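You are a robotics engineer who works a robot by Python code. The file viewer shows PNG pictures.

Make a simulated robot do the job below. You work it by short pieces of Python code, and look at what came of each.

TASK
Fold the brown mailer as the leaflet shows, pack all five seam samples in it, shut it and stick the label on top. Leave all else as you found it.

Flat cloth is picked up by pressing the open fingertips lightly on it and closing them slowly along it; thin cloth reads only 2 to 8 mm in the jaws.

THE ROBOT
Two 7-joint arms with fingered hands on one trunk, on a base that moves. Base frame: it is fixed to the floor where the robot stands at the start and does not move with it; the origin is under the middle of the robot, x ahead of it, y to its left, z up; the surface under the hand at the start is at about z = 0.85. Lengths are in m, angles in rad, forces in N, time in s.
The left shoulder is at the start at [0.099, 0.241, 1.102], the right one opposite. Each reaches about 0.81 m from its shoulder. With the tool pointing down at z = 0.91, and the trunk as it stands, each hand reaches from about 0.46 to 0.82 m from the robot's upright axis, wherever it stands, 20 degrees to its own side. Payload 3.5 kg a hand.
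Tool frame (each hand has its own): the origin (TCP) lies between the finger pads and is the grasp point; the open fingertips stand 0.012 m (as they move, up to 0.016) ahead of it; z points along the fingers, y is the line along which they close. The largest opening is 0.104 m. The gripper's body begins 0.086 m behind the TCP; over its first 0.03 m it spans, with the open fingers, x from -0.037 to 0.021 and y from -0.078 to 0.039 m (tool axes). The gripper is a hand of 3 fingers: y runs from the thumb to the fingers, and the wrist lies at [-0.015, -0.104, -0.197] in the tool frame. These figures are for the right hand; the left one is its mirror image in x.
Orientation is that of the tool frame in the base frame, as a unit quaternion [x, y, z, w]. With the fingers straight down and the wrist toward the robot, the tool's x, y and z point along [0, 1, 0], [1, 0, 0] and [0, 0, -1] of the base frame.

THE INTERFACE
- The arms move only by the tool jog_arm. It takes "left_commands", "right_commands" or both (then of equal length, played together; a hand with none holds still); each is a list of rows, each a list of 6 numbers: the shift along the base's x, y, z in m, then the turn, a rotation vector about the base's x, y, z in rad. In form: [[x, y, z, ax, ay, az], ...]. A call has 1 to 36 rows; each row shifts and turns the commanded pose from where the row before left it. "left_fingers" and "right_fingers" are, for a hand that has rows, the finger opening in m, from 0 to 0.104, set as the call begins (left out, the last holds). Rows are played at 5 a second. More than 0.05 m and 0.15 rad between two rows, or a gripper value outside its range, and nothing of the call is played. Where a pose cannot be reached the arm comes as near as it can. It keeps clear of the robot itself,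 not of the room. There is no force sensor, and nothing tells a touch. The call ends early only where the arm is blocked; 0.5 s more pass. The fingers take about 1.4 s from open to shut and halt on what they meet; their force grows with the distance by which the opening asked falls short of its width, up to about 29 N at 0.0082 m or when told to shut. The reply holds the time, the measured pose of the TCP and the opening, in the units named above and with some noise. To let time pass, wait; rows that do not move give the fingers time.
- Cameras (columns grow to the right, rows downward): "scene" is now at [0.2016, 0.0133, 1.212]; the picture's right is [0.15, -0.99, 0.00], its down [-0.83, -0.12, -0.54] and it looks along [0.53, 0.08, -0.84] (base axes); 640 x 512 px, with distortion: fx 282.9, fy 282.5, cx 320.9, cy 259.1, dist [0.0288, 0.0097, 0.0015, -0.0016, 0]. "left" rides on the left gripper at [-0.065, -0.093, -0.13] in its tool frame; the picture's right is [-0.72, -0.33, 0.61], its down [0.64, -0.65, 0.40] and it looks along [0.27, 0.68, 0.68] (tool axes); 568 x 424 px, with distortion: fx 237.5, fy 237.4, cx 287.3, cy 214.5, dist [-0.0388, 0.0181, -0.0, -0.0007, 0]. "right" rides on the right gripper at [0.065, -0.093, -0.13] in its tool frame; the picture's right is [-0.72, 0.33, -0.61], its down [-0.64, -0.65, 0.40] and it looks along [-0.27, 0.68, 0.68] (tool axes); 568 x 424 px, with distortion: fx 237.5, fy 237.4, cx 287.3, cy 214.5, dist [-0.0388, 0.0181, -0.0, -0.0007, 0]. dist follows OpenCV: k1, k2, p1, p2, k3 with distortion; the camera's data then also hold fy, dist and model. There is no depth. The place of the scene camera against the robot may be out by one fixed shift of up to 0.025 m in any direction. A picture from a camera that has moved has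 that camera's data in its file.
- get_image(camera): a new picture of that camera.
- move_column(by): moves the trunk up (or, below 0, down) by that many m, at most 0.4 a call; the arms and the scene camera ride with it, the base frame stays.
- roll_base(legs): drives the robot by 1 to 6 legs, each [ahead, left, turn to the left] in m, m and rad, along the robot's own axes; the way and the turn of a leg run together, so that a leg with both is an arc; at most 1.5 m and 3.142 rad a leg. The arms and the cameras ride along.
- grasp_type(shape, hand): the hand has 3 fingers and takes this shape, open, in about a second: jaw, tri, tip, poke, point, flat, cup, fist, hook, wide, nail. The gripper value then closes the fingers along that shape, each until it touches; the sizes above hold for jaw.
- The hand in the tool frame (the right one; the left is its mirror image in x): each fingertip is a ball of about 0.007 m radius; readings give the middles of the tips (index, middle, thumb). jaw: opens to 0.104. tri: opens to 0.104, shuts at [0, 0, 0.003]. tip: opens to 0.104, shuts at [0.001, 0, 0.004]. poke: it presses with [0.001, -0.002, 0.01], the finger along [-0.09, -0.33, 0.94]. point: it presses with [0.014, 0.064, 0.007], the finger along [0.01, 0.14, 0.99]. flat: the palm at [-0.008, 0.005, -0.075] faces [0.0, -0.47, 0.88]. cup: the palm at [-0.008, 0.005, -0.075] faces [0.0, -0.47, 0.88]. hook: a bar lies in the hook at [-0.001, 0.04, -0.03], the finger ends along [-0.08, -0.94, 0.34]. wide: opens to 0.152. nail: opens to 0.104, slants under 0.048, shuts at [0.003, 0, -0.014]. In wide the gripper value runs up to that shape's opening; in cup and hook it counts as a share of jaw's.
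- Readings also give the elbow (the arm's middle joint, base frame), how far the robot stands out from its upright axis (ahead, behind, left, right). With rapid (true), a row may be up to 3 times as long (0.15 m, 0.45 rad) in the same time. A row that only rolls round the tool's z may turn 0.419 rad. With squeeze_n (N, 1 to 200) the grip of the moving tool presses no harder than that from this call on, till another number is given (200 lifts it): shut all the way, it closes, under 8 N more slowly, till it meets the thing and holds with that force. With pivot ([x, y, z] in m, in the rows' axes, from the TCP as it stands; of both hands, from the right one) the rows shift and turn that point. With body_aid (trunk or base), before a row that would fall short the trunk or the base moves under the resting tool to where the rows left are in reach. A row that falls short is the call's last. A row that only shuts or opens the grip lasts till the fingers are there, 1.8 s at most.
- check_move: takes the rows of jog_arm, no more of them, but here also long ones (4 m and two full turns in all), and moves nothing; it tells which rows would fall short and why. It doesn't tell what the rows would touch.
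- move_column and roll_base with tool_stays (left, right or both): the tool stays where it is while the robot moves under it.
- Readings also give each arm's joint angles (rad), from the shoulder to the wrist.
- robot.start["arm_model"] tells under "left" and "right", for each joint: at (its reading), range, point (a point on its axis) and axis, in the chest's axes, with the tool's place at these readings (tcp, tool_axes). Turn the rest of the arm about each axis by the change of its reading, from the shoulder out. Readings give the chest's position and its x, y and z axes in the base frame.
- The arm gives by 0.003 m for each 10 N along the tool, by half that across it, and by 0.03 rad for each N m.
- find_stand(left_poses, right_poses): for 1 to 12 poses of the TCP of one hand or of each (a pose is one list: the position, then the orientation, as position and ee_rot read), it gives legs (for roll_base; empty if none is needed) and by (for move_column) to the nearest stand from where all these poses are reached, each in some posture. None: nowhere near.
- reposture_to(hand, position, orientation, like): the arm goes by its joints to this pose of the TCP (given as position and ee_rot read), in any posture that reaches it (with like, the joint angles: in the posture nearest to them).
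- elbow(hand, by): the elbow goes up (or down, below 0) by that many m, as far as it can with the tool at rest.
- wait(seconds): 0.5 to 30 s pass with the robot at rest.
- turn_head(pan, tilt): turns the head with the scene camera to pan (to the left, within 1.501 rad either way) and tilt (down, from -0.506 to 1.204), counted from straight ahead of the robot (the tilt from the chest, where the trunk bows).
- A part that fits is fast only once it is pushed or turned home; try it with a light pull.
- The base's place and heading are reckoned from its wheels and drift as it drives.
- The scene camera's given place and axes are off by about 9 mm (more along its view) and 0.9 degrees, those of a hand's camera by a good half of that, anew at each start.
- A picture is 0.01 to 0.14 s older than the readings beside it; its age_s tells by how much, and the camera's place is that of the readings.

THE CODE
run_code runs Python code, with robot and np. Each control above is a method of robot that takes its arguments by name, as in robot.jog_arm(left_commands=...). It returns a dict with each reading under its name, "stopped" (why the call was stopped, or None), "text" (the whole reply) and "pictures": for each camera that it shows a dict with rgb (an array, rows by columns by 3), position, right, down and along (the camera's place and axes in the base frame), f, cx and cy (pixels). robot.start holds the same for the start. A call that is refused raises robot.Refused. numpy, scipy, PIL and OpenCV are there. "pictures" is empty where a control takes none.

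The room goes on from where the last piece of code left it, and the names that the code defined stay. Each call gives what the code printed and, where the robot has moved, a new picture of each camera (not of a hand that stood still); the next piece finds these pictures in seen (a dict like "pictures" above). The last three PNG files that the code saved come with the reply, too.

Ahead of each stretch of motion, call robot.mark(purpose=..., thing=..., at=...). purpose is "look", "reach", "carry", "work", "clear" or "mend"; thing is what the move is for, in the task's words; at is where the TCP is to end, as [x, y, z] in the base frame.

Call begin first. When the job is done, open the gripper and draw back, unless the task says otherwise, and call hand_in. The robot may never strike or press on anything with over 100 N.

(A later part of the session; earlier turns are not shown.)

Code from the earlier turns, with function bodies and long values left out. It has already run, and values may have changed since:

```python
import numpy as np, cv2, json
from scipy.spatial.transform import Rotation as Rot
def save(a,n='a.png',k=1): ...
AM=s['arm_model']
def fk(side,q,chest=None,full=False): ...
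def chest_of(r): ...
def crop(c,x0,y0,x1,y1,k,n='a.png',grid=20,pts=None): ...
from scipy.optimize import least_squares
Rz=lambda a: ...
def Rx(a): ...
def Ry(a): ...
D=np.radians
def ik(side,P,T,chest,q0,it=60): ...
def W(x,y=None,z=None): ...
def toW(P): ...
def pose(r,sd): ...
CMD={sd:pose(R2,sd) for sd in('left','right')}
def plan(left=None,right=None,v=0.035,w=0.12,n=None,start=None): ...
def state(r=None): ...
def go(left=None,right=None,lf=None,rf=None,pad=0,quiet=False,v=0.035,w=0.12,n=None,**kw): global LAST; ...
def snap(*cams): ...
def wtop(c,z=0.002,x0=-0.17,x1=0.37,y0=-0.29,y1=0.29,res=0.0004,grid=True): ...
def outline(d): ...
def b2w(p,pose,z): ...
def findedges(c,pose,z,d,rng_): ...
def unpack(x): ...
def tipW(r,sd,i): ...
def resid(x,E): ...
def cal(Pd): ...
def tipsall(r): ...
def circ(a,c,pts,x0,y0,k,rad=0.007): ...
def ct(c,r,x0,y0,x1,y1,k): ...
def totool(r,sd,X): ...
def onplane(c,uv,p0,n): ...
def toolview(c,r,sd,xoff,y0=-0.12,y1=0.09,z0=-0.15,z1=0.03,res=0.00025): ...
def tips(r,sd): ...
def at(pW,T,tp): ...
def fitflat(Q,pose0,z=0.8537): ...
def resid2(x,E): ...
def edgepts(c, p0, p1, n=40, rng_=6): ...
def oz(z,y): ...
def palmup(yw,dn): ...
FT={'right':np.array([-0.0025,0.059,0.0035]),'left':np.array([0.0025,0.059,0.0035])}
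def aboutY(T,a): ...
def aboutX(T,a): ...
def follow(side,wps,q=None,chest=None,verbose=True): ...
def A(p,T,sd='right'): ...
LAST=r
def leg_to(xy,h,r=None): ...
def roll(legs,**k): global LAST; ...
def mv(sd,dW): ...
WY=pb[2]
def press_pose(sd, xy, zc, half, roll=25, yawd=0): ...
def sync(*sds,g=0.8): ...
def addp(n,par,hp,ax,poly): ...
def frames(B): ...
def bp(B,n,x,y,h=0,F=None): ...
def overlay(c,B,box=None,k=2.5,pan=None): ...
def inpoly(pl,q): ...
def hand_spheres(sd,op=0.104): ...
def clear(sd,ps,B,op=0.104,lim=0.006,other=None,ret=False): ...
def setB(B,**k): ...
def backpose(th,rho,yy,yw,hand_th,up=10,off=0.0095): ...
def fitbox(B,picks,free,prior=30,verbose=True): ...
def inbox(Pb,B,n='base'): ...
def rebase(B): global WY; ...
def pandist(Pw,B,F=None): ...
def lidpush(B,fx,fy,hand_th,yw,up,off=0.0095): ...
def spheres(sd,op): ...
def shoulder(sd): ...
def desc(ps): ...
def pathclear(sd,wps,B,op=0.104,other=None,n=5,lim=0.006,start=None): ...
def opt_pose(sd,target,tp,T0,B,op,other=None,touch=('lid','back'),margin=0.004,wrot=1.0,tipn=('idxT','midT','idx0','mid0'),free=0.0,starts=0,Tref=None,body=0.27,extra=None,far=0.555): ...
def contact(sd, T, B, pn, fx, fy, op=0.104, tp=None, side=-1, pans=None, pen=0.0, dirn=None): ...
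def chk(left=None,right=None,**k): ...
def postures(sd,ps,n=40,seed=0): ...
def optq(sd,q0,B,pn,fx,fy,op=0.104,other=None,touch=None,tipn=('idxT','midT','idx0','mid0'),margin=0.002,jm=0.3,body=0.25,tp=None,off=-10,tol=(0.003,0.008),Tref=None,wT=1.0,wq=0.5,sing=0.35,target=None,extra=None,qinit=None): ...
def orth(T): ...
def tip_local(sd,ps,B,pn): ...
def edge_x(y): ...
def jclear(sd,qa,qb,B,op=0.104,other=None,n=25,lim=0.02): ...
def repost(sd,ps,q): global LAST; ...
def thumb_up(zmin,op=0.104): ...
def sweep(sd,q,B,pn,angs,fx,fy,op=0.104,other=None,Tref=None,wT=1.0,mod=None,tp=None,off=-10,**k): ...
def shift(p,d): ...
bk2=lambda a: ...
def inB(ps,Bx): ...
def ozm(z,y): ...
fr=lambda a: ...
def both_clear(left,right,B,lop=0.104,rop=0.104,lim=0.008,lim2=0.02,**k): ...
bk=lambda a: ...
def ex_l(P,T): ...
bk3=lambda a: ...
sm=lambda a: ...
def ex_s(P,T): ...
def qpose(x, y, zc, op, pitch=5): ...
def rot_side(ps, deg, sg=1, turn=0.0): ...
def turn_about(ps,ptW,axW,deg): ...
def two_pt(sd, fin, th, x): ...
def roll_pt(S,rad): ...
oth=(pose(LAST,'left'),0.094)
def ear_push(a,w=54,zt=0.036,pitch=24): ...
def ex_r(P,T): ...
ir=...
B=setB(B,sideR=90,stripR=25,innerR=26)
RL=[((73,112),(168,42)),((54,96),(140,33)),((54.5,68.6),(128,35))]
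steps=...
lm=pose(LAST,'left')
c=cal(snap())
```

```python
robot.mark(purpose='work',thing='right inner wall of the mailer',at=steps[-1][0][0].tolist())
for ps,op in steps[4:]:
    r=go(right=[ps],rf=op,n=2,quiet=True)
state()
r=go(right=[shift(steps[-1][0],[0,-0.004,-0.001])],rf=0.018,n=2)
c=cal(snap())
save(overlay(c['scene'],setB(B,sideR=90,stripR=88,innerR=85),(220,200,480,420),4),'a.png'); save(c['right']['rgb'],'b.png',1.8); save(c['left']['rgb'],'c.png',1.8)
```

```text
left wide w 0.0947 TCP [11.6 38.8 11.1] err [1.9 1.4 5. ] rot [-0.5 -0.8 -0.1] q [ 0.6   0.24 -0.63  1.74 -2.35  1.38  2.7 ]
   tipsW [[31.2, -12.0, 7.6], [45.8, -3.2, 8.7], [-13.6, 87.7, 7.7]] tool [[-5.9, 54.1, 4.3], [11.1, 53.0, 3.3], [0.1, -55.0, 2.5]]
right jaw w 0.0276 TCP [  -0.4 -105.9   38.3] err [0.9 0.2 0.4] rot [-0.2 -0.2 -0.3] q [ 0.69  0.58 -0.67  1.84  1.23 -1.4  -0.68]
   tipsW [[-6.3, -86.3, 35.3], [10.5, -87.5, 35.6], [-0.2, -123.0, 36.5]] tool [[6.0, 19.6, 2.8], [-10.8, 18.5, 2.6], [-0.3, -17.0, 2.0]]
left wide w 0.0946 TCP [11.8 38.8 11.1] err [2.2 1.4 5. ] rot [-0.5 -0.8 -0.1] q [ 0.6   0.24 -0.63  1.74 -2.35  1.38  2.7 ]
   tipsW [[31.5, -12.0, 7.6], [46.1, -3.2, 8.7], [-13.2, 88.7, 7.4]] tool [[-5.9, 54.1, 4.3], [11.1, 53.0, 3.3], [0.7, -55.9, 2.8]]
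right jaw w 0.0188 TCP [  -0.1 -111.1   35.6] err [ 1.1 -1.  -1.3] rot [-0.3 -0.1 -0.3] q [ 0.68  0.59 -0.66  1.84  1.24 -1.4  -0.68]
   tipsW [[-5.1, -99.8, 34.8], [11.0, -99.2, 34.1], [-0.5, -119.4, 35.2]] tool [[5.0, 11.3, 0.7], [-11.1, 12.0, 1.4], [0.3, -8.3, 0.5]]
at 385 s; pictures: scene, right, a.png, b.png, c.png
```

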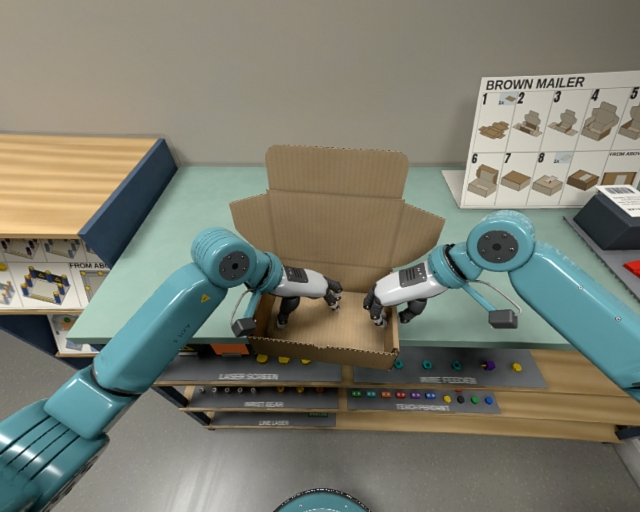

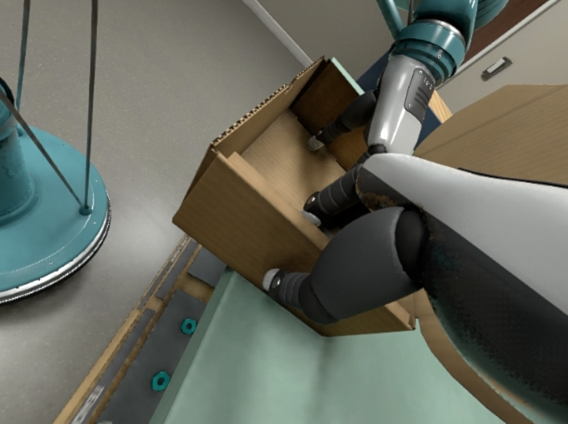

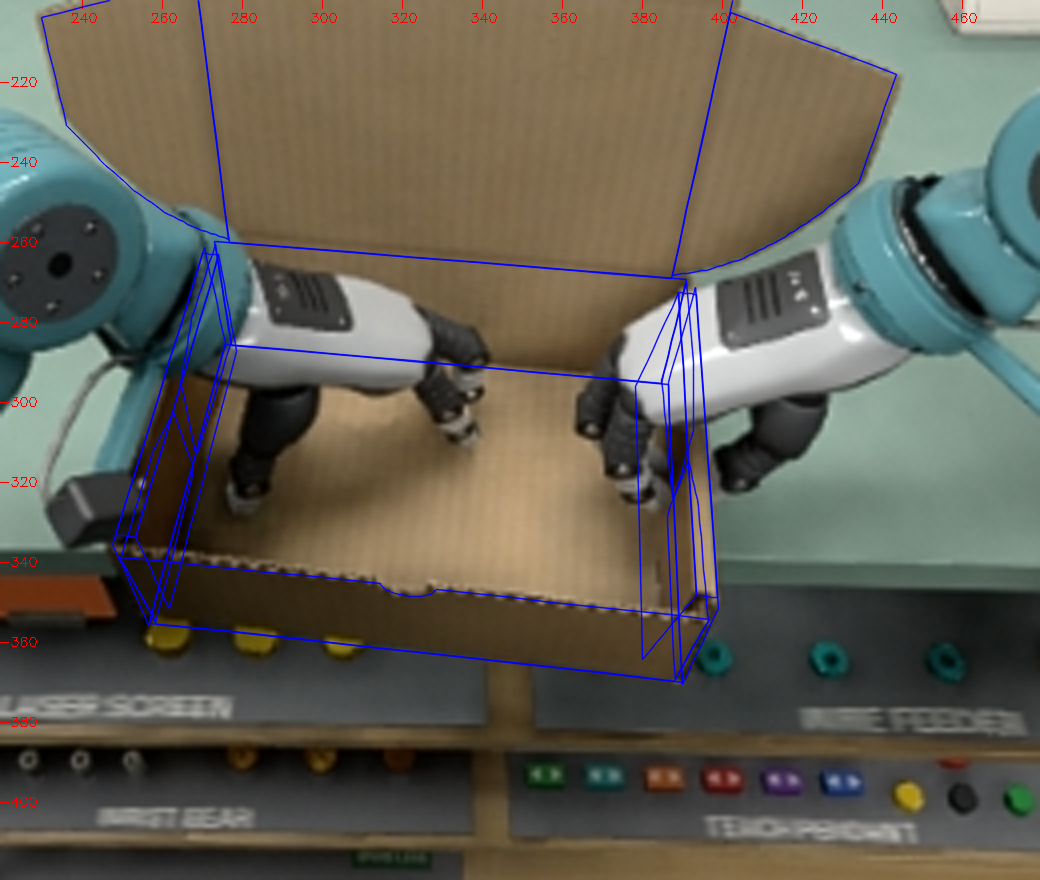

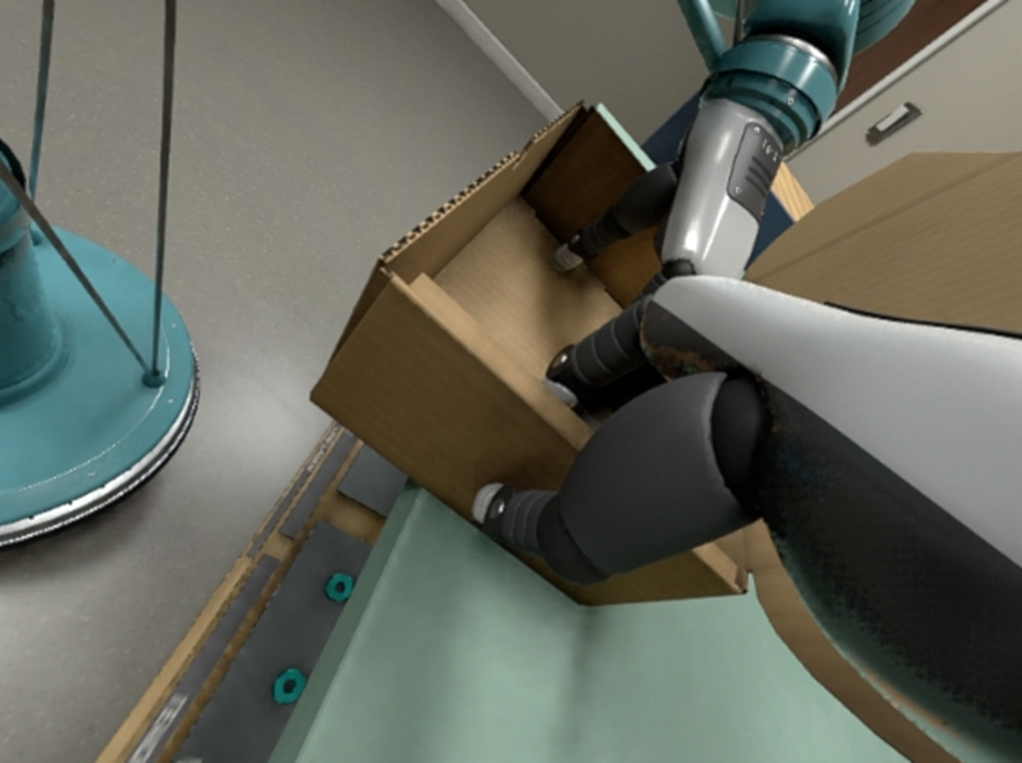

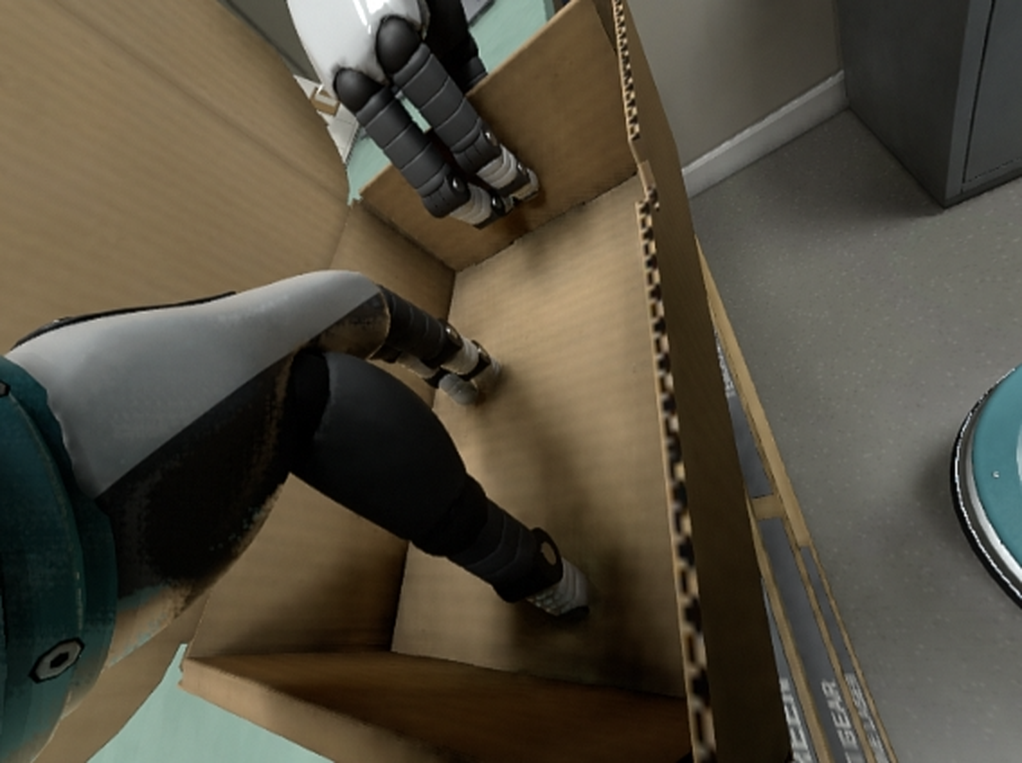

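```python
r=robot.get_image(camera='left'); print(r['text'][:1500])
c=cal(snap())
crop(c['left'],180,0,400,200,5,'a.png'); crop(c['scene'],340,260,430,380,8,'b.png')
```

```text
taken
at 385 s; pictures: a.png, b.png
```

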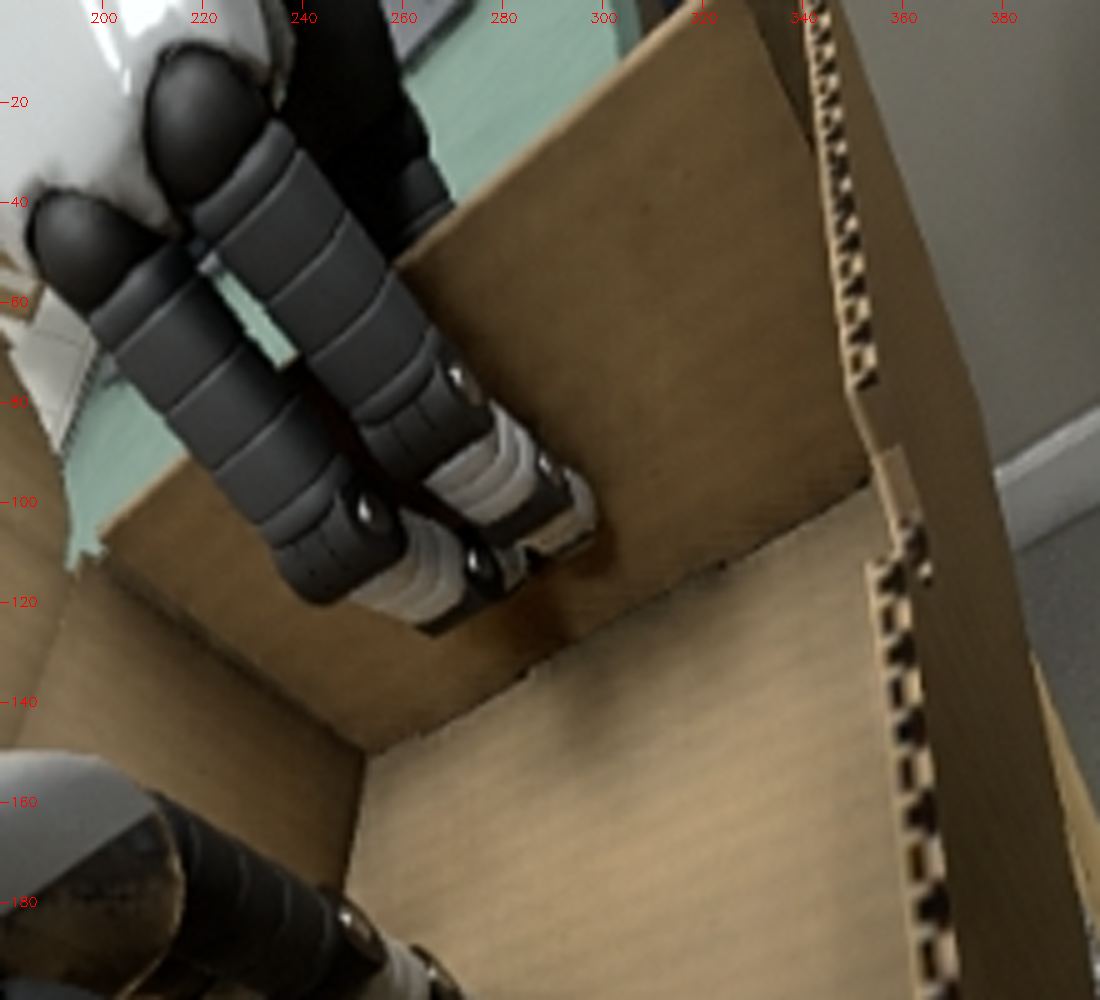

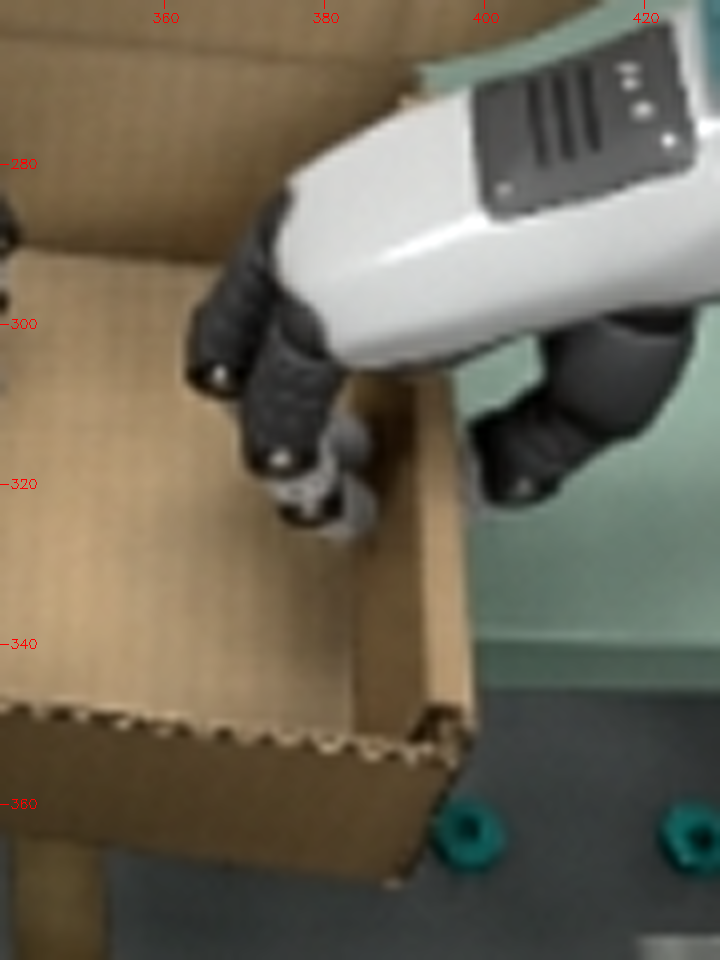

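```python
p0=CMD['right']
robot.mark(purpose='work',thing='right inner wall of the mailer (tabs into slots)',at=shift(p0,[0,0,-0.005])[0].tolist())
r=go(right=[shift(p0,[0,-0.001,0])],rf=0.002,n=1,pad=2)
r=go(right=[shift(p0,[0,-0.001,-0.005])],n=2,pad=1)
c=cal(snap())
crop(c['left'],180,0,400,200,5,'a.png'); crop(c['scene'],230,240,430,380,5,'b.png')
```

```text
left wide w 0.0946 TCP [12.7 39.6 11.3] err [3.1 2.2 5.2] rot [-0.5 -0.8 -0.1] q [ 0.6   0.24 -0.63  1.74 -2.35  1.38  2.7 ]
   tipsW [[32.8, -11.6, 8.2], [47.0, -2.4, 8.9], [-12.3, 89.6, 7.6]] tool [[-5.7, 54.7, 3.9], [11.1, 53.0, 3.3], [0.7, -55.9, 2.8]]
right jaw w 0.011 TCP [  -1.7 -111.    35.3] err [-0.5  0.2 -1.6] rot [-0.3 -0.2 -0.4] q [ 0.68  0.59 -0.66  1.84  1.24 -1.4  -0.69]
   tipsW [[-7.4, -100.4, 33.8], [8.9, -101.0, 33.3], [-2.3, -119.2, 34.1]] tool [[5.8, 10.6, 1.4], [-10.5, 10.1, 1.9], [0.5, -8.2, 1.3]]
left wide w 0.0947 TCP [12.5 39.7 11.3] err [2.8 2.3 5.2] rot [-0.4 -0.9 -0.1] q [ 0.6   0.24 -0.63  1.74 -2.35  1.38  2.7 ]
   tipsW [[32.6, -11.5, 8.2], [46.7, -2.3, 9.0], [-12.6, 89.7, 7.6]] tool [[-5.7, 54.7, 3.9], [11.1, 53.0, 3.3], [0.7, -55.9, 2.8]]
right jaw w 0.0109 TCP [  -0.6 -110.5   36.1] err [0.6 0.7 4.2] rot [-0.1 -0.3 -0.2] q [ 0.68  0.59 -0.66  1.84  1.24 -1.4  -0.69]
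   tipsW [[-4.4, -99.9, 33.3], [9.9, -100.4, 34.2], [-0.1, -119.1, 35.5]] tool [[3.8, 10.6, 2.7], [-10.5, 10.1, 1.9], [-0.6, -8.6, 0.7]]
at 386 s; pictures: scene, right, a.png, b.png
```

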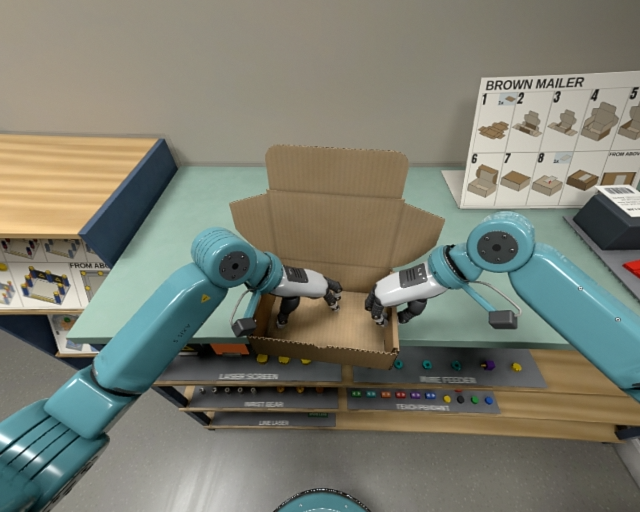

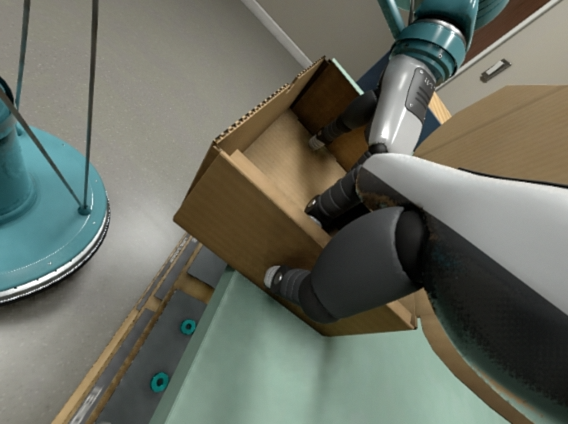

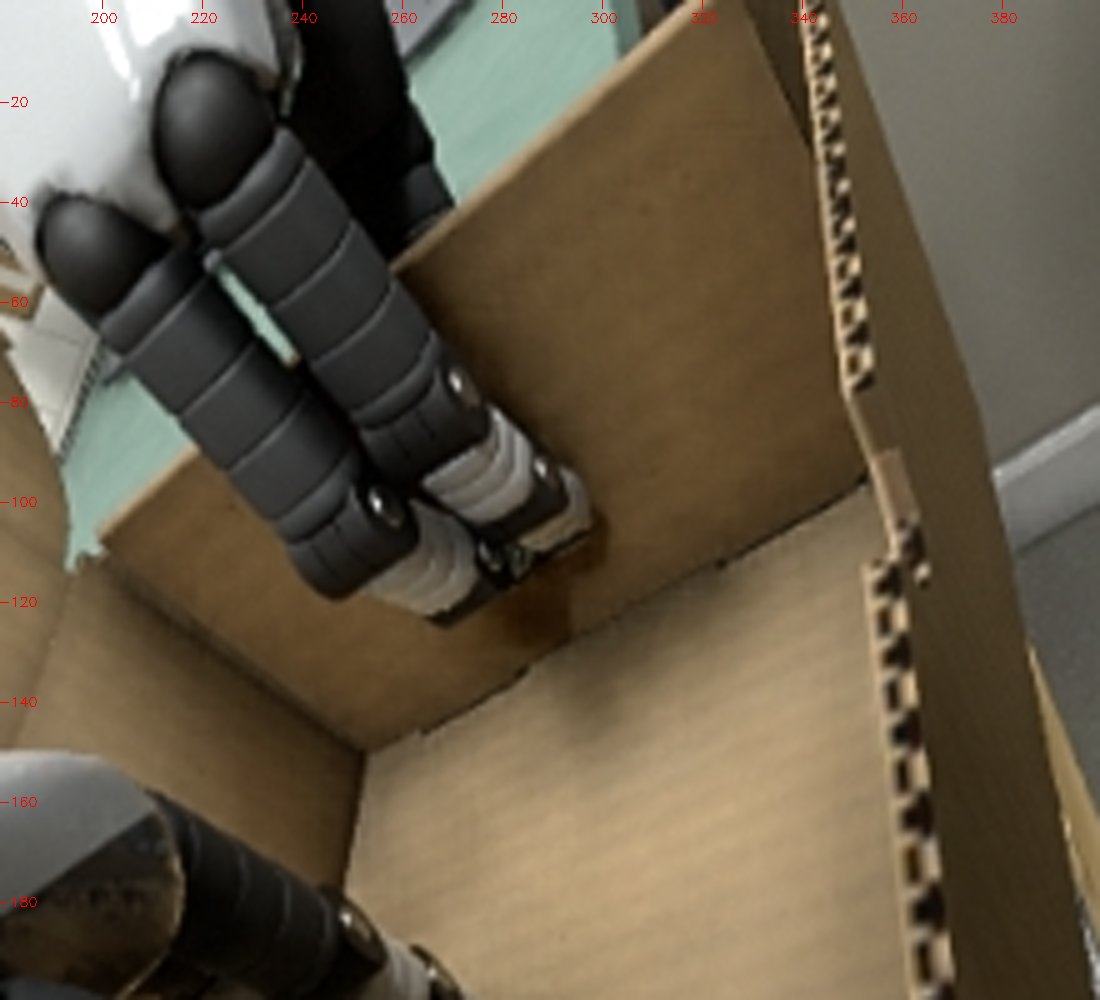

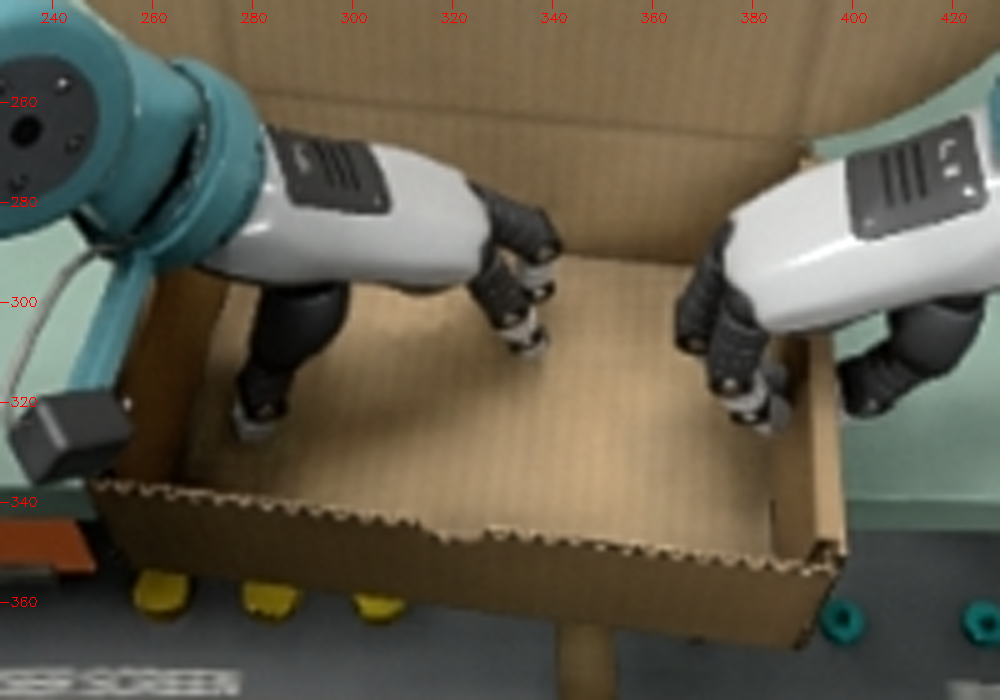

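```python
B=setB(B,sideR=90,stripR=90,innerR=90,earFR=90,earBR=90)
bx,by,bh=LAST['robot x, y, heading']; cp,cR=chest_of(LAST)
CHL=(Rz(-bh)@(cp-[bx,by,0]),Rz(-bh)@cR); print(CHL[0],toW(np.array([bx,by,0.851])),np.degrees(bh-WY))
def vchest(dx,dy=0,dz=0,dh=0):
    o=W(np.array([-dx,dy,0.])); o[2]=dz; R_=Rz(WY+D(dh)); return (o+R_@CHL[0],R_@CHL[1]),o[:2]
def optg(sd,q0,op0,B,cons,chs,rxy,touch,margin=0.002,jm=0.3,wq=0.5,qinit=None,Tref=None,wT=0.0,fixop=False,other=None,ymin=None,extra=None,sing=0.35,nfev=60):
    # cons(Pw dict of tips, F, P, T) -> residuals ; touch {panel:(sphere names)}
    F=frames(B); lo,hi=np.array(AM[sd]['range']).T; sg=1 if sd=='left' else -1
    n0,C0,r0=hand_spheres(sd,0.104); 
    if other is not None:
        n2,C2,r2=spheres('left' if sd=='right' else 'right',other[1]); P2_=toW(other[0][0]+C2@other[0][1].T)
    def sph(op):
        a=np.floor(op/0.002)*0.002; nA,CA,rA=spheres(sd,a); nB,CB,rB=spheres(sd,a+0.002); u=(op-a)/0.002
        if nA!=nB: 
            CB=CA.copy(); 
            for i,n in enumerate(nA):
                if n[:3] in('idx','mid'): CB[i,1]+=0.001*(n[3] in 'T01')
                elif n in('thT','th0'): CB[i,1]-=0.001
        return nA,CA+u*(CB-CA),rA
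    def f(v):
        q=v[:7]; op=op0 if fixop else v[7]; nm,Cn,rs=sph(op); nma=np.array(nm)
        P,T,pts,_=fk(sd,q,chs,True); Pw=toW(P+Cn@T.T); dd=pandist(Pw,B,F)
        tips={k:Pw[nm.index(k+'T')] for k in('idx','mid','th')}
        r=[cons(tips,F,P,T),wq*(q-q0),[(v[7]-op0)*5],np.clip(jm*np.array([1,1,1,.5,1,.6,1])-np.minimum(q-lo,hi-q),0,None)/0.08,[max(0,sing-abs(q[5]))/0.1,max(0,0.6-q[3])/0.1]]
        if Tref is not None: r.append(wT*Rot.from_matrix(T@Tref.T).as_rotvec())
        for n,d_ in dd.items():
            if n=='bench': continue
            m=np.where(np.isin(nma,touch.get(n,())),-0.002,margin); r.append([np.sqrt((np.clip(m-(d_-rs),0,None)**2).sum()+1e-14)/0.002])
        r.append([np.sqrt((np.clip(0.005-(Pw[:,2]-rs),0,None)**2).sum()+1e-14)/0.002])
        if other is not None: r.append([np.sqrt((np.clip(0.015-((np.linalg.norm(Pw[:,None]-P2_,axis=2)-r2).min(1)-rs),0,None)**2).sum()+1e-14)/0.003])
        if ymin is not None: r.append([np.sqrt((np.clip(ymin-(sg*Pw[:,1]-rs),0,None)**2).sum()+1e-14)/0.003])
        el=(pts[3]-chs[0])@chs[1]; cm=Cn[nm.index('cam')]
        r.append([max(0,0.25-np.linalg.norm(pts[5][:2]-rxy))/0.005,max(0,0.19-np.linalg.norm((P+T@cm)[:2]-rxy))/0.005,max(0,0.25-sg*el[1])/0.02*(el[0]<0.25),max(0,pts[3][2]-chs[0][2]+0.05)/0.05,max(0,0.11-toW(pts[3])[2])/0.02])
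        if extra: r.append(extra(P,T))
        return np.concatenate(r)
    so=least_squares(f,np.r_[np.clip(q0 if qinit is None else qinit,lo+1e-3,hi-1e-3),np.clip(op0,0.0011,0.1019)],bounds=(np.r_[lo,0.001],np.r_[hi,0.102]),max_nfev=nfev,x_scale=np.r_[np.ones(7),0.1])
    P,T=fk(sd,so.x[:7],chs); return so.x[:7],(op0 if fixop else so.x[7]),(P,orth(T)),so.cost
def loc(F,pn,p): return (p-F[pn][1])@F[pn][0]*1000
def wingcons(sd,dt,df,ft,ff,tf=12):
    sg=1 if sd=='left' else -1; pn='wing'+sd[0].upper()
    def cons(t,F,P,T):
        a=loc(F,pn,t['th']); i=loc(F,pn,t['idx']); m=loc(F,pn,t['mid'])
        return np.array([(a[0]-ft)/6,(sg*a[1]-106-dt)/3,(a[2]+8.5)/0.7,(min(i[2],m[2])-8.5)/0.7,(sg*m[1]-106-df)/3,(m[0]-ff)/tf])
    return cons,{pn:('thT','th0','idxT','midT','idx0','mid0'),'lid':('midT','mid0','idxT','idx0')}
import time
qR=np.array(LAST['right_joint angles'])
for dx,dz in((0.44,0),(0.44,0.08),(0.52,0.0)):
    chs,rxy=vchest(dx,0,dz); q=qR.copy(); op=0.03; print('stand',dx,dz); t0=time.time()
    T0=oz([0.3,0.3,-0.9],[-0.3,0.95,0.2]); q,e=ik('right',W(np.array([0.1,-0.14,0.185])),T0,chs,q)
    for th,dt,df in((0,54,10),(30,54,12),(60,52,20),(80,48,28)):
        B2=setB(B,wingR=th,wingL=th,tuck=42); cons,tc=wingcons('right',dt,df,250,262)
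        q,op,ps,co=optg('right',q,op,B2,cons,chs,rxy,tc,ymin=0.03)
        print(th,round(co,1),round(op,3),desc(ps),q.round(2),[o for o in clear('right',ps,B2,op,0.003) if o[0]!='bench'])
    print(time.time()-t0)
```

```text
[0.0399 0.0048 1.225 ] [-0.4396 -0.0366  0.    ] 5.982509347281996
stand 0.44 0
0 0.8 0.033 ('P', [94.0, -142.0, 184.0], 'z', [-0.14, 0.29, -0.95], 'y', [-0.52, 0.79, 0.32]) [ 1.51  0.33 -1.18  0.6   2.16 -1.86 -1.75] [('tuck', 'mid2', 1.8), ('wingR', 'thT', -0.8)]
30 0.6 0.031 ('P', [75.0, -136.0, 185.0], 'z', [0.01, 0.34, -0.94], 'y', [-0.08, 0.94, 0.34]) [ 1.12  0.62 -0.72  1.38  1.89 -1.45 -1.09] [('tuck', 'mid2', 1.6), ('wingR', 'thT', -0.9)]
60 0.1 0.023 ('P', [61.0, -123.0, 188.0], 'z', [0.15, 0.28, -0.95], 'y', [0.27, 0.91, 0.32]) [ 0.93  0.74 -0.62  1.83  1.55 -1.17 -0.56] [('tuck', 'mid2', 1.9), ('wingR', 'thT', -1.0)]
80 0.0 0.013 ('P', [55.0, -112.0, 189.0], 'z', [0.15, 0.33, -0.93], 'y', [0.29, 0.89, 0.36]) [ 0.9   0.73 -0.61  1.86  1.54 -1.13 -0.52] [('tuck', 'mid2', 2.8), ('wingR', 'thT', -1.0)]
6.091844081878662
stand 0.44 0.08
0 1.1 0.033 ('P', [94.0, -142.0, 185.0], 'z', [-0.1, 0.26, -0.96], 'y', [-0.53, 0.8, 0.27]) [ 1.34  0.28 -0.94  0.57  1.84 -1.83 -1.87] [('tuck', 'mid2', 1.7), ('wingR', 'thT', -0.7)]
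30 0.5 0.031 ('P', [75.0, -136.0, 185.0], 'z', [0.01, 0.34, -0.94], 'y', [-0.08, 0.94, 0.34]) [ 0.91  0.5  -0.54  1.3   1.69 -1.5  -1.24] [('tuck', 'mid2', 1.6), ('wingR', 'thT', -0.9)]
60 0.1 0.023 ('P', [61.0, -123.0, 188.0], 'z', [0.16, 0.28, -0.95], 'y', [0.27, 0.91, 0.32]) [ 0.66  0.56 -0.41  1.76  1.37 -1.24 -0.75] [('tuck', 'mid2', 1.9), ('wingR', 'thT', -1.0)]
80 0.0 0.013 ('P', [55.0, -112.0, 189.0], 'z', [0.15, 0.33, -0.93], 'y', [0.29, 0.89, 0.36]) [ 0.63  0.55 -0.4   1.79  1.37 -1.21 -0.72] [('tuck', 'mid2', 2.9), ('wingR', 'thT', -1.0)]
6.694994926452637
stand 0.52 0.0
0 4.2 0.033 ('P', [94.0, -142.0, 190.0], 'z', [0.27, 0.14, -0.95], 'y', [-0.55, 0.83, -0.03]) [ 1.47  0.17 -0.57  0.58  1.31 -1.81 -1.93] [('wingR', 'th0', -4.0)]
30 0.4 0.031 ('P', [75.0, -136.0, 185.0], 'z', [0.0, 0.34, -0.94], 'y', [-0.08, 0.94, 0.34]) [ 1.29  0.22 -0.28  0.71  1.37 -1.76 -1.39] [('tuck', 'mid2', 1.6), ('wingR', 'thT', -0.9)]
60 0.2 0.023 ('P', [61.0, -123.0, 188.0], 'z', [0.15, 0.29, -0.95], 'y', [0.27, 0.91, 0.32]) [ 0.96  0.25 -0.17  1.4   1.17 -1.58 -0.85] [('tuck', 'mid2', 1.9), ('wingR', 'thT', -1.0)]
80 0.0 0.013 ('P', [55.0, -112.0, 189.0], 'z', [0.15, 0.33, -0.93], 'y', [0.29, 0.89, 0.36]) [ 0.92  0.23 -0.16  1.45  1.18 -1.56 -0.81] [('tuck', 'mid2', 2.9), ('wingR', 'thT', -1.0)]
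7.254139184951782
at 386 s; pictures: none, as the robot has not moved
```

```python
def pinch_on(sd,B,pn,fx,fy,zdir,ysign=1):
    # TCP on the panel, fingers on its inner (+h) side when ysign=1; zdir in the panel's flat axes
    R_,t_=frames(B)[pn]; T=oz(R_@np.array(zdir,float),R_@np.array([0,0,ysign*1.0]))
    return at(bp(B,pn,fx,fy),T,[FT[sd][0]/2,0,0.002])
def wpinch(sd,B,tau,fx=252,d=44):
    sg=1 if sd=='left' else -1
    return pinch_on(sd,B,'wing'+sd[0].upper(),fx,sg*(106+d),[-np.cos(D(tau)),-sg*np.sin(D(tau)),0])
for tau in (20,30,40):
  for al in (98,70,48):
    B2=setB(B,wingR=96,wingL=96,tuck=45,lid=180-al-B['back']); ps=wpinch('right',B2,tau)
    print(tau,al,desc(ps),clear('right',ps,B2,0.003,0.012),'open',[o for o in clear('right',ps,B2,0.025,0.004)])
for dx,dz in((0.41,0),(0.41,0.06),(0.41,-0.06)):
    chs,rxy=vchest(dx,0,dz); q=np.array([0.8,0.7,-0.55,1.9,1.45,-1.15,-0.55]); print('stand',dx,dz)
    follow('right',[wpinch('right',setB(B,wingR=96,lid=180-al-B['back']),30) for al in (98,80,65,48)],q,chs)
```

```text
20 98 ('P', [52.0, -101.0, 185.0], 'z', [0.21, -0.04, -0.98], 'y', [0.1, 0.99, -0.01]) [('tuck', 'palm0', -7.7), ('wingR', 'thT', -1.0)] open [('tuck', 'palm0', -7.7)]
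20 70 ('P', [6.0, -101.0, 158.0], 'z', [0.64, -0.04, -0.77], 'y', [0.1, 0.99, 0.04]) [('tuck', 'palm0', -7.7), ('wingR', 'thT', -1.0)] open [('tuck', 'palm0', -7.7)]
20 48 ('P', [-18.0, -101.0, 123.0], 'z', [0.88, -0.04, -0.47], 'y', [0.08, 0.99, 0.07]) [('tuck', 'palm0', -7.7), ('wingR', 'thT', -1.0)] open [('tuck', 'palm0', -7.7)]
30 98 ('P', [51.0, -101.0, 184.0], 'z', [0.37, -0.05, -0.93], 'y', [0.1, 0.99, -0.01]) [('tuck', 'palm0', 6.6), ('wingR', 'thT', -1.0)] open []
30 70 ('P', [6.0, -101.0, 157.0], 'z', [0.76, -0.05, -0.64], 'y', [0.1, 0.99, 0.04]) [('tuck', 'palm0', 6.6), ('wingR', 'thT', -1.0)] open []
30 48 ('P', [-18.0, -101.0, 123.0], 'z', [0.95, -0.05, -0.31], 'y', [0.08, 0.99, 0.07]) [('tuck', 'palm0', 6.6), ('wingR', 'thT', -1.0)] open []
40 98 ('P', [51.0, -101.0, 184.0], 'z', [0.53, -0.07, -0.85], 'y', [0.1, 0.99, -0.01]) [('wingR', 'thT', -1.0)] open []
40 70 ('P', [6.0, -101.0, 157.0], 'z', [0.86, -0.07, -0.5], 'y', [0.1, 0.99, 0.04]) [('wingR', 'thT', -1.0)] open []
40 48 ('P', [-18.0, -101.0, 122.0], 'z', [0.99, -0.07, -0.14], 'y', [0.08, 0.99, 0.07]) [('wingR', 'thT', -1.0)] open []
stand 0.41 0
[ 1.02  0.66 -0.75  2.12  1.17 -1.41 -0.46] 0.0 elbow [-0.14 -0.41  0.24] wrist [-0.02 -0.2   0.37]
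[ 0.8   0.78 -0.79  2.45  0.76 -1.24 -0.41] 0.0 elbow [-0.19 -0.43  0.21] wrist [-0.11 -0.2   0.33]
[ 0.64  0.89 -0.97  2.51  0.26 -0.97 -0.34] 0.018 elbow [-0.23 -0.46  0.2 ] wrist [-0.15 -0.2   0.26]
[ 0.33  0.93 -1.09  2.51 -0.55 -0.78 -0.15] 0.019 elbow [-0.29 -0.46  0.18] wrist [-0.21 -0.2   0.19]
stand 0.41 0.06
[ 0.87  0.68 -0.79  2.1   1.06 -1.29 -0.54] 0.0 elbow [-0.17 -0.41  0.27] wrist [-0.02 -0.2   0.37]
[ 0.62  0.79 -0.82  2.38  0.6  -1.09 -0.48] 0.0 elbow [-0.22 -0.43  0.24] wrist [-0.11 -0.2   0.33]
[ 0.32  0.82 -0.85  2.46  0.1  -0.87 -0.47] 0.0 elbow [-0.29 -0.44  0.22] wrist [-0.16 -0.2   0.27]
[-0.08  0.72 -0.74  2.33 -0.52 -0.47 -0.41] 0.0 elbow [-0.38 -0.42  0.19] wrist [-0.21 -0.2   0.19]
stand 0.41 -0.06
[ 1.18  0.63 -0.72  2.1   1.29 -1.51 -0.4 ] 0.0 elbow [-0.12 -0.4   0.21] wrist [-0.02 -0.2   0.37]
[ 1.    0.76 -0.74  2.46  0.94 -1.37 -0.34] 0.0 elbow [-0.16 -0.43  0.18] wrist [-0.11 -0.2   0.33]
[ 1.11  0.94 -1.13  2.51  0.57 -1.03 -0.22] 0.0357 elbow [-0.18 -0.46  0.21] wrist [-0.12 -0.2   0.27]
[ 0.83  0.99 -1.47  2.51 -0.59 -0.87  0.13] 0.0482 elbow [-0.23 -0.47  0.17] wrist [-0.18 -0.2   0.15]
at 386 s; pictures: none, as the robot has not moved
```

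```python
c=cal(snap())
save(overlay(c['scene'],B,(220,130,470,380),4),'a.png')
def tpinch(B,mis,s=52,y=30,sd='left'):
    R_,t_=frames(B)['tuck']; m=D(mis)
    T=oz(R_@np.array([-np.cos(m),0,-np.sin(m)]),R_@np.array([np.sin(m),0,-np.cos(m)]))
    return at(bp(B,'tuck',301+s,y),T,[FT[sd][0]/2,0,0.002])
oR=(CMD['right'],0.011)
TK=[(0,-3,22),(15,-5,12),(35,-2,4),(60,0,0),(85,1,-3),(105,2,-6)]
tk=[tpinch(setB(B,tuck=b,lid=l),m) for b,l,m in TK]
for (b,l,m),p in zip(TK,tk): print(b,desc(p),clear('left',p,setB(B,tuck=b,lid=l),0.003,0.02,other=oR))
for el,q,mg in postures('left',tk[0],30): print(el.round(2),q.round(2),round(mg,2))
```

```text
0 ('P', [111.0, 29.0, 279.0], 'z', [0.24, -0.0, -0.97], 'y', [0.97, 0.0, 0.24]) [('tuck', 'midT', -0.6)]
15 ('P', [104.0, 29.0, 278.0], 'z', [0.29, 0.0, -0.96], 'y', [0.96, -0.0, 0.29]) [('tuck', 'midT', -0.4)]
35 ('P', [76.0, 29.0, 273.0], 'z', [0.53, 0.0, -0.85], 'y', [0.85, 0.0, 0.53]) [('tuck', 'idxT', -0.4)]
60 ('P', [52.0, 29.0, 257.0], 'z', [0.82, -0.0, -0.58], 'y', [0.58, -0.0, 0.82]) [('tuck', 'midT', -0.5)]
85 ('P', [40.0, 29.0, 235.0], 'z', [0.98, -0.0, -0.21], 'y', [0.21, -0.0, 0.98]) [('tuck', 'midT', -0.6)]
105 ('P', [38.0, 29.0, 216.0], 'z', [0.99, -0.0, 0.1], 'y', [-0.1, -0.0, 0.99]) [('front', 'cam', 3.9), ('tuck', 'idxT', -0.7)]
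[-0.17  0.11  0.21] [ 0.95 -0.39 -0.37  1.78 -0.32 -1.83  0.22] 0.01
[-0.17  0.11  0.21] [ 0.95 -0.4  -0.36  1.78 -0.33 -1.83  0.21] 0.0
[-0.17  0.11  0.21] [ 0.95 -0.4  -0.36  1.78 -0.33 -1.83  0.21] 0.0
[-0.17  0.11  0.21] [ 0.95 -0.4  -0.36  1.78 -0.32 -1.83  0.21] 0.0
[-0.17  0.11  0.21] [ 0.96 -0.39 -0.37  1.78 -0.31 -1.84  0.22] 0.02
[-0.17  0.11  0.21] [ 0.96 -0.38 -0.37  1.78 -0.31 -1.84  0.23] 0.02
[-0.13  0.23  0.25] [ 1.21  0.01 -0.75  1.78  0.22 -1.86  0.75] 0.15
[-0.12  0.27  0.31] [ 1.41  0.18 -1.01  1.78  0.5  -1.76  1.02] 0.25
[-0.11  0.3   0.36] [ 1.61  0.27 -1.25  1.78  0.69 -1.63  1.21] 0.38
[-0.12  0.31  0.41] [ 1.81  0.31 -1.48  1.78  0.85 -1.48  1.36] 0.52
[-0.12  0.24  0.27] [ 1.26  0.07 -0.82  1.78 -2.84  1.84 -2.31] 0.03
[-0.12  0.3   0.38] [ 1.68  0.29 -1.32  1.77 -2.39  1.58 -1.87] 0.42
[-0.2   0.21  0.6 ] [ 2.59 -0.01 -2.42  1.77 -1.8   0.66 -1.32] 0.15
at 386 s; pictures: a.png
```

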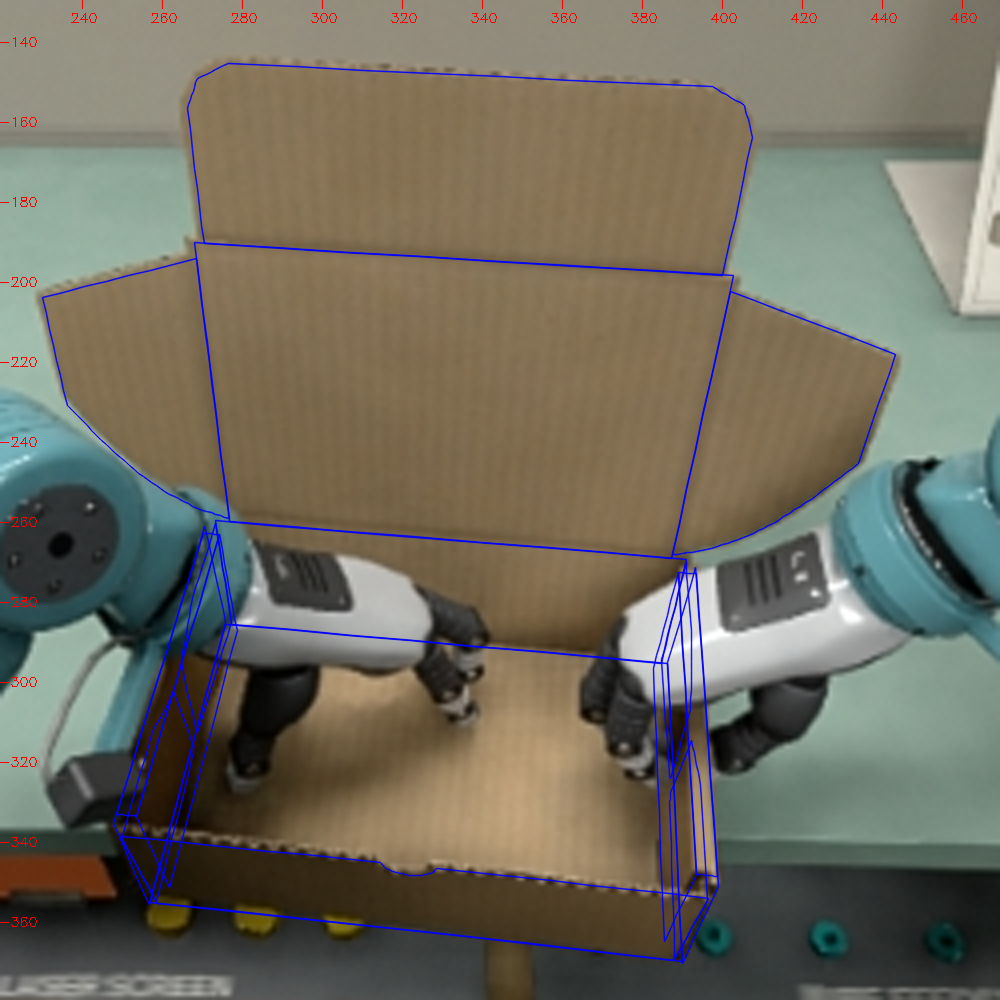

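```python
def tpinch(B,mis,gam,s=52,y=60,sd='left'):
    R_,t_=frames(B)['tuck']; g=D(gam); sg=1 if sd=='left' else -1; Rm=R_@Ry(D(-mis))
    T=oz(Rm@np.array([-np.cos(g),-sg*np.sin(g),0]),Rm@np.array([0,0,-1.]))
    return at(bp(B,'tuck',301+s,y),T,[FT[sd][0]/2,0,0.002])
TK=[(0,-3,14),(15,-4,9),(35,-2,4),(60,0,1),(85,1,0),(105,1,-2)]
for gam in (35,50):
    tk=[tpinch(setB(B,tuck=b,lid=l),m,gam) for b,l,m in TK]
    for (b,l,m),p in zip(TK,tk): print(b,desc(p),clear('left',p,setB(B,tuck=b,lid=l),0.003,0.02,other=oR))
    Pq=postures('left',tk[0],24)
    for el,q,mg in Pq[::2]: print(el.round(2),q.round(2),round(mg,2))
    q=max([o for o in Pq if o[1][5]<0 and o[0][2]<0.3],key=lambda o:o[2])[1]
    follow('left',tk,q)
```

```text
0 ('P', [111.0, 60.0, 279.0], 'z', [0.08, -0.57, -0.81], 'y', [0.99, -0.0, 0.1]) [('tuck', 'idxT', -1.5)]
15 ('P', [100.0, 60.0, 279.0], 'z', [0.21, -0.57, -0.79], 'y', [0.97, 0.0, 0.26]) [('tuck', 'idxT', -1.1)]
35 ('P', [76.0, 60.0, 274.0], 'z', [0.43, -0.57, -0.7], 'y', [0.85, -0.0, 0.53]) [('tuck', 'idxT', -0.7)]
60 ('P', [52.0, 60.0, 258.0], 'z', [0.68, -0.57, -0.46], 'y', [0.56, 0.0, 0.83]) [('tuck', 'idxT', -0.6)]
85 ('P', [40.0, 60.0, 235.0], 'z', [0.81, -0.57, -0.13], 'y', [0.16, -0.0, 0.99]) [('tuck', 'midT', -0.5)]
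105 ('P', [40.0, 60.0, 216.0], 'z', [0.81, -0.57, 0.13], 'y', [-0.15, 0.0, 0.99]) [('front', 'cam', -0.9), ('tuck', 'midT', -0.7), ('earFL', 'cam', 16.7), ('sideL', 'cam', 19.7), ('stripL', 'cam', 14.9), ('innerL', 'cam', 14.3)]
[-0.16  0.2   0.19] [ 0.93 -0.11 -0.14  1.83  0.45 -1.75  0.56] 0.25
[-0.17  0.15  0.19] [ 0.92 -0.28  0.01  1.83  0.28 -1.82  0.38] 0.12
[-0.17  0.13  0.2 ] [ 0.93 -0.39  0.11  1.83  0.17 -1.85  0.26] 0.01
[-0.16  0.35  0.25] [ 1.16  0.43 -0.68  1.83  0.9  -1.36  1.04] 0.65
[-0.19  0.38  0.5 ] [-0.87  2.57  0.96  1.83  1.28 -0.39  1.65] 0.0
[-0.19  0.38  0.5 ] [-0.87  2.57  0.96  1.83  1.28 -0.39  1.65] 0.0
[-0.17  0.15  0.19] [ 0.92 -0.28  0.01  1.83 -2.86  1.82 -2.76] 0.0
[-0.16  0.28  0.2 ] [ 1.    0.16 -0.37  1.83 -2.46  1.6  -2.33] 0.41
[-0.19  0.38  0.5 ] [-0.87  2.57  0.96  1.83 -1.86  0.39 -1.49] 0.0
[ 1.16  0.43 -0.68  1.83  0.9  -1.36  1.04] 0.0001 elbow [-0.16  0.35  0.25] wrist [-0.01  0.19  0.42]
[ 1.07  0.48 -0.68  1.98  0.77 -1.26  1.06] 0.0001 elbow [-0.18  0.36  0.23] wrist [-0.04  0.19  0.4 ]
[ 0.86  0.56 -0.68  2.21  0.46 -1.04  1.07] 0.0 elbow [-0.22  0.38  0.19] wrist [-0.09  0.19  0.35]
[ 0.47  0.55 -0.63  2.28 -0.07 -0.56  1.03] 0.0 elbow [-0.31  0.37  0.13] wrist [-0.13  0.19  0.26]
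[ 0.14  0.27 -0.4   2.04 -0.45  0.19  0.9 ] 0.0 elbow [-0.38  0.29  0.08] wrist [-0.13  0.19  0.16]
[ 0.14  0.08 -0.27  1.73 -0.45  0.75  0.66] 0.0 elbow [-0.37  0.23  0.07] wrist [-0.09  0.19  0.09]
0 ('P', [111.0, 61.0, 279.0], 'z', [0.07, -0.77, -0.64], 'y', [0.99, -0.0, 0.1]) [('tuck', 'idxT', -1.9)]
15 ('P', [100.0, 61.0, 279.0], 'z', [0.17, -0.77, -0.62], 'y', [0.97, 0.0, 0.26]) [('tuck', 'idxT', -1.3)]
35 ('P', [76.0, 61.0, 274.0], 'z', [0.34, -0.77, -0.55], 'y', [0.85, 0.0, 0.53]) [('tuck', 'idxT', -0.8)]
60 ('P', [52.0, 61.0, 257.0], 'z', [0.53, -0.77, -0.36], 'y', [0.56, 0.0, 0.83]) [('tuck', 'idxT', -0.6)]
85 ('P', [40.0, 61.0, 235.0], 'z', [0.63, -0.77, -0.1], 'y', [0.16, -0.0, 0.99]) [('tuck', 'midT', -0.5)]
105 ('P', [40.0, 61.0, 216.0], 'z', [0.64, -0.77, 0.1], 'y', [-0.15, 0.0, 0.99]) [('front', 'cam', -0.5), ('tuck', 'midT', -0.8), ('earFL', 'cam', 0.4), ('sideL', 'cam', -3.1), ('stripL', 'cam', -2.1), ('innerL', 'cam', 3.2)]
[-0.18  0.23  0.17] [ 0.84 -0.02 -0.09  1.83  0.7  -1.57  0.65] 0.38
[-0.18  0.17  0.17] [ 0.84 -0.23  0.08  1.83  0.53 -1.7   0.47] 0.17
[-0.18  0.13  0.19] [ 0.87 -0.4   0.24  1.83  0.37 -1.78  0.3 ] 0.0
[-0.19  0.37  0.24] [ 1.07  0.53 -0.68  1.83  1.06 -1.07  1.07] 0.69
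[-0.19  0.4   0.48] [-0.94  2.49  0.9   1.83  0.94 -0.12  2.04] 0.08
[-0.2   0.38  0.51] [ 2.3   0.58 -2.39  1.82 -0.27 -0.07 -2.95] 0.05
[-0.2   0.38  0.51] [ 2.31  0.57 -2.41  1.82 -0.44 -0.07 -2.76] 0.16
[-0.18  0.19  0.17] [ 0.84 -0.15  0.02  1.82 -2.55  1.65 -2.6 ] 0.25
[-0.18  0.13  0.19] [ 0.87 -0.39  0.24  1.82 -2.76  1.78 -2.83] 0.01
[-0.19  0.43  0.4 ] [ 1.84  0.78 -1.74  1.82 -1.88  0.42 -1.67] 0.69
[-0.2   0.38  0.51] [ 2.3   0.58 -2.39  1.82  2.86  0.07  0.21] 0.0
[ 1.07  0.53 -0.68  1.83  1.06 -1.07  1.07] 0.0 elbow [-0.19  0.37  0.24] wrist [-0.    0.22  0.38]
[ 0.98  0.57 -0.66  1.94  0.95 -0.95  1.05] 0.0001 elbow [-0.21  0.38  0.22] wrist [-0.03  0.22  0.36]
[ 0.76  0.63 -0.62  2.11  0.7  -0.7   0.99] 0.0 elbow [-0.25  0.39  0.18] wrist [-0.07  0.22  0.32]
[ 0.48  0.62 -0.59  2.13  0.42 -0.21  0.8 ] 0.0 elbow [-0.31  0.39  0.14] wrist [-0.1   0.22  0.24]
[ 0.39  0.56 -0.64  1.9   0.22  0.4   0.61] 0.0 elbow [-0.33  0.37  0.12] wrist [-0.09  0.22  0.15]
[ 0.44  0.47 -0.67  1.61  0.1   0.84  0.49] 0.0 elbow [-0.31  0.34  0.12] wrist [-0.06  0.22  0.1 ]
at 386 s; pictures: none, as the robot has not moved
```

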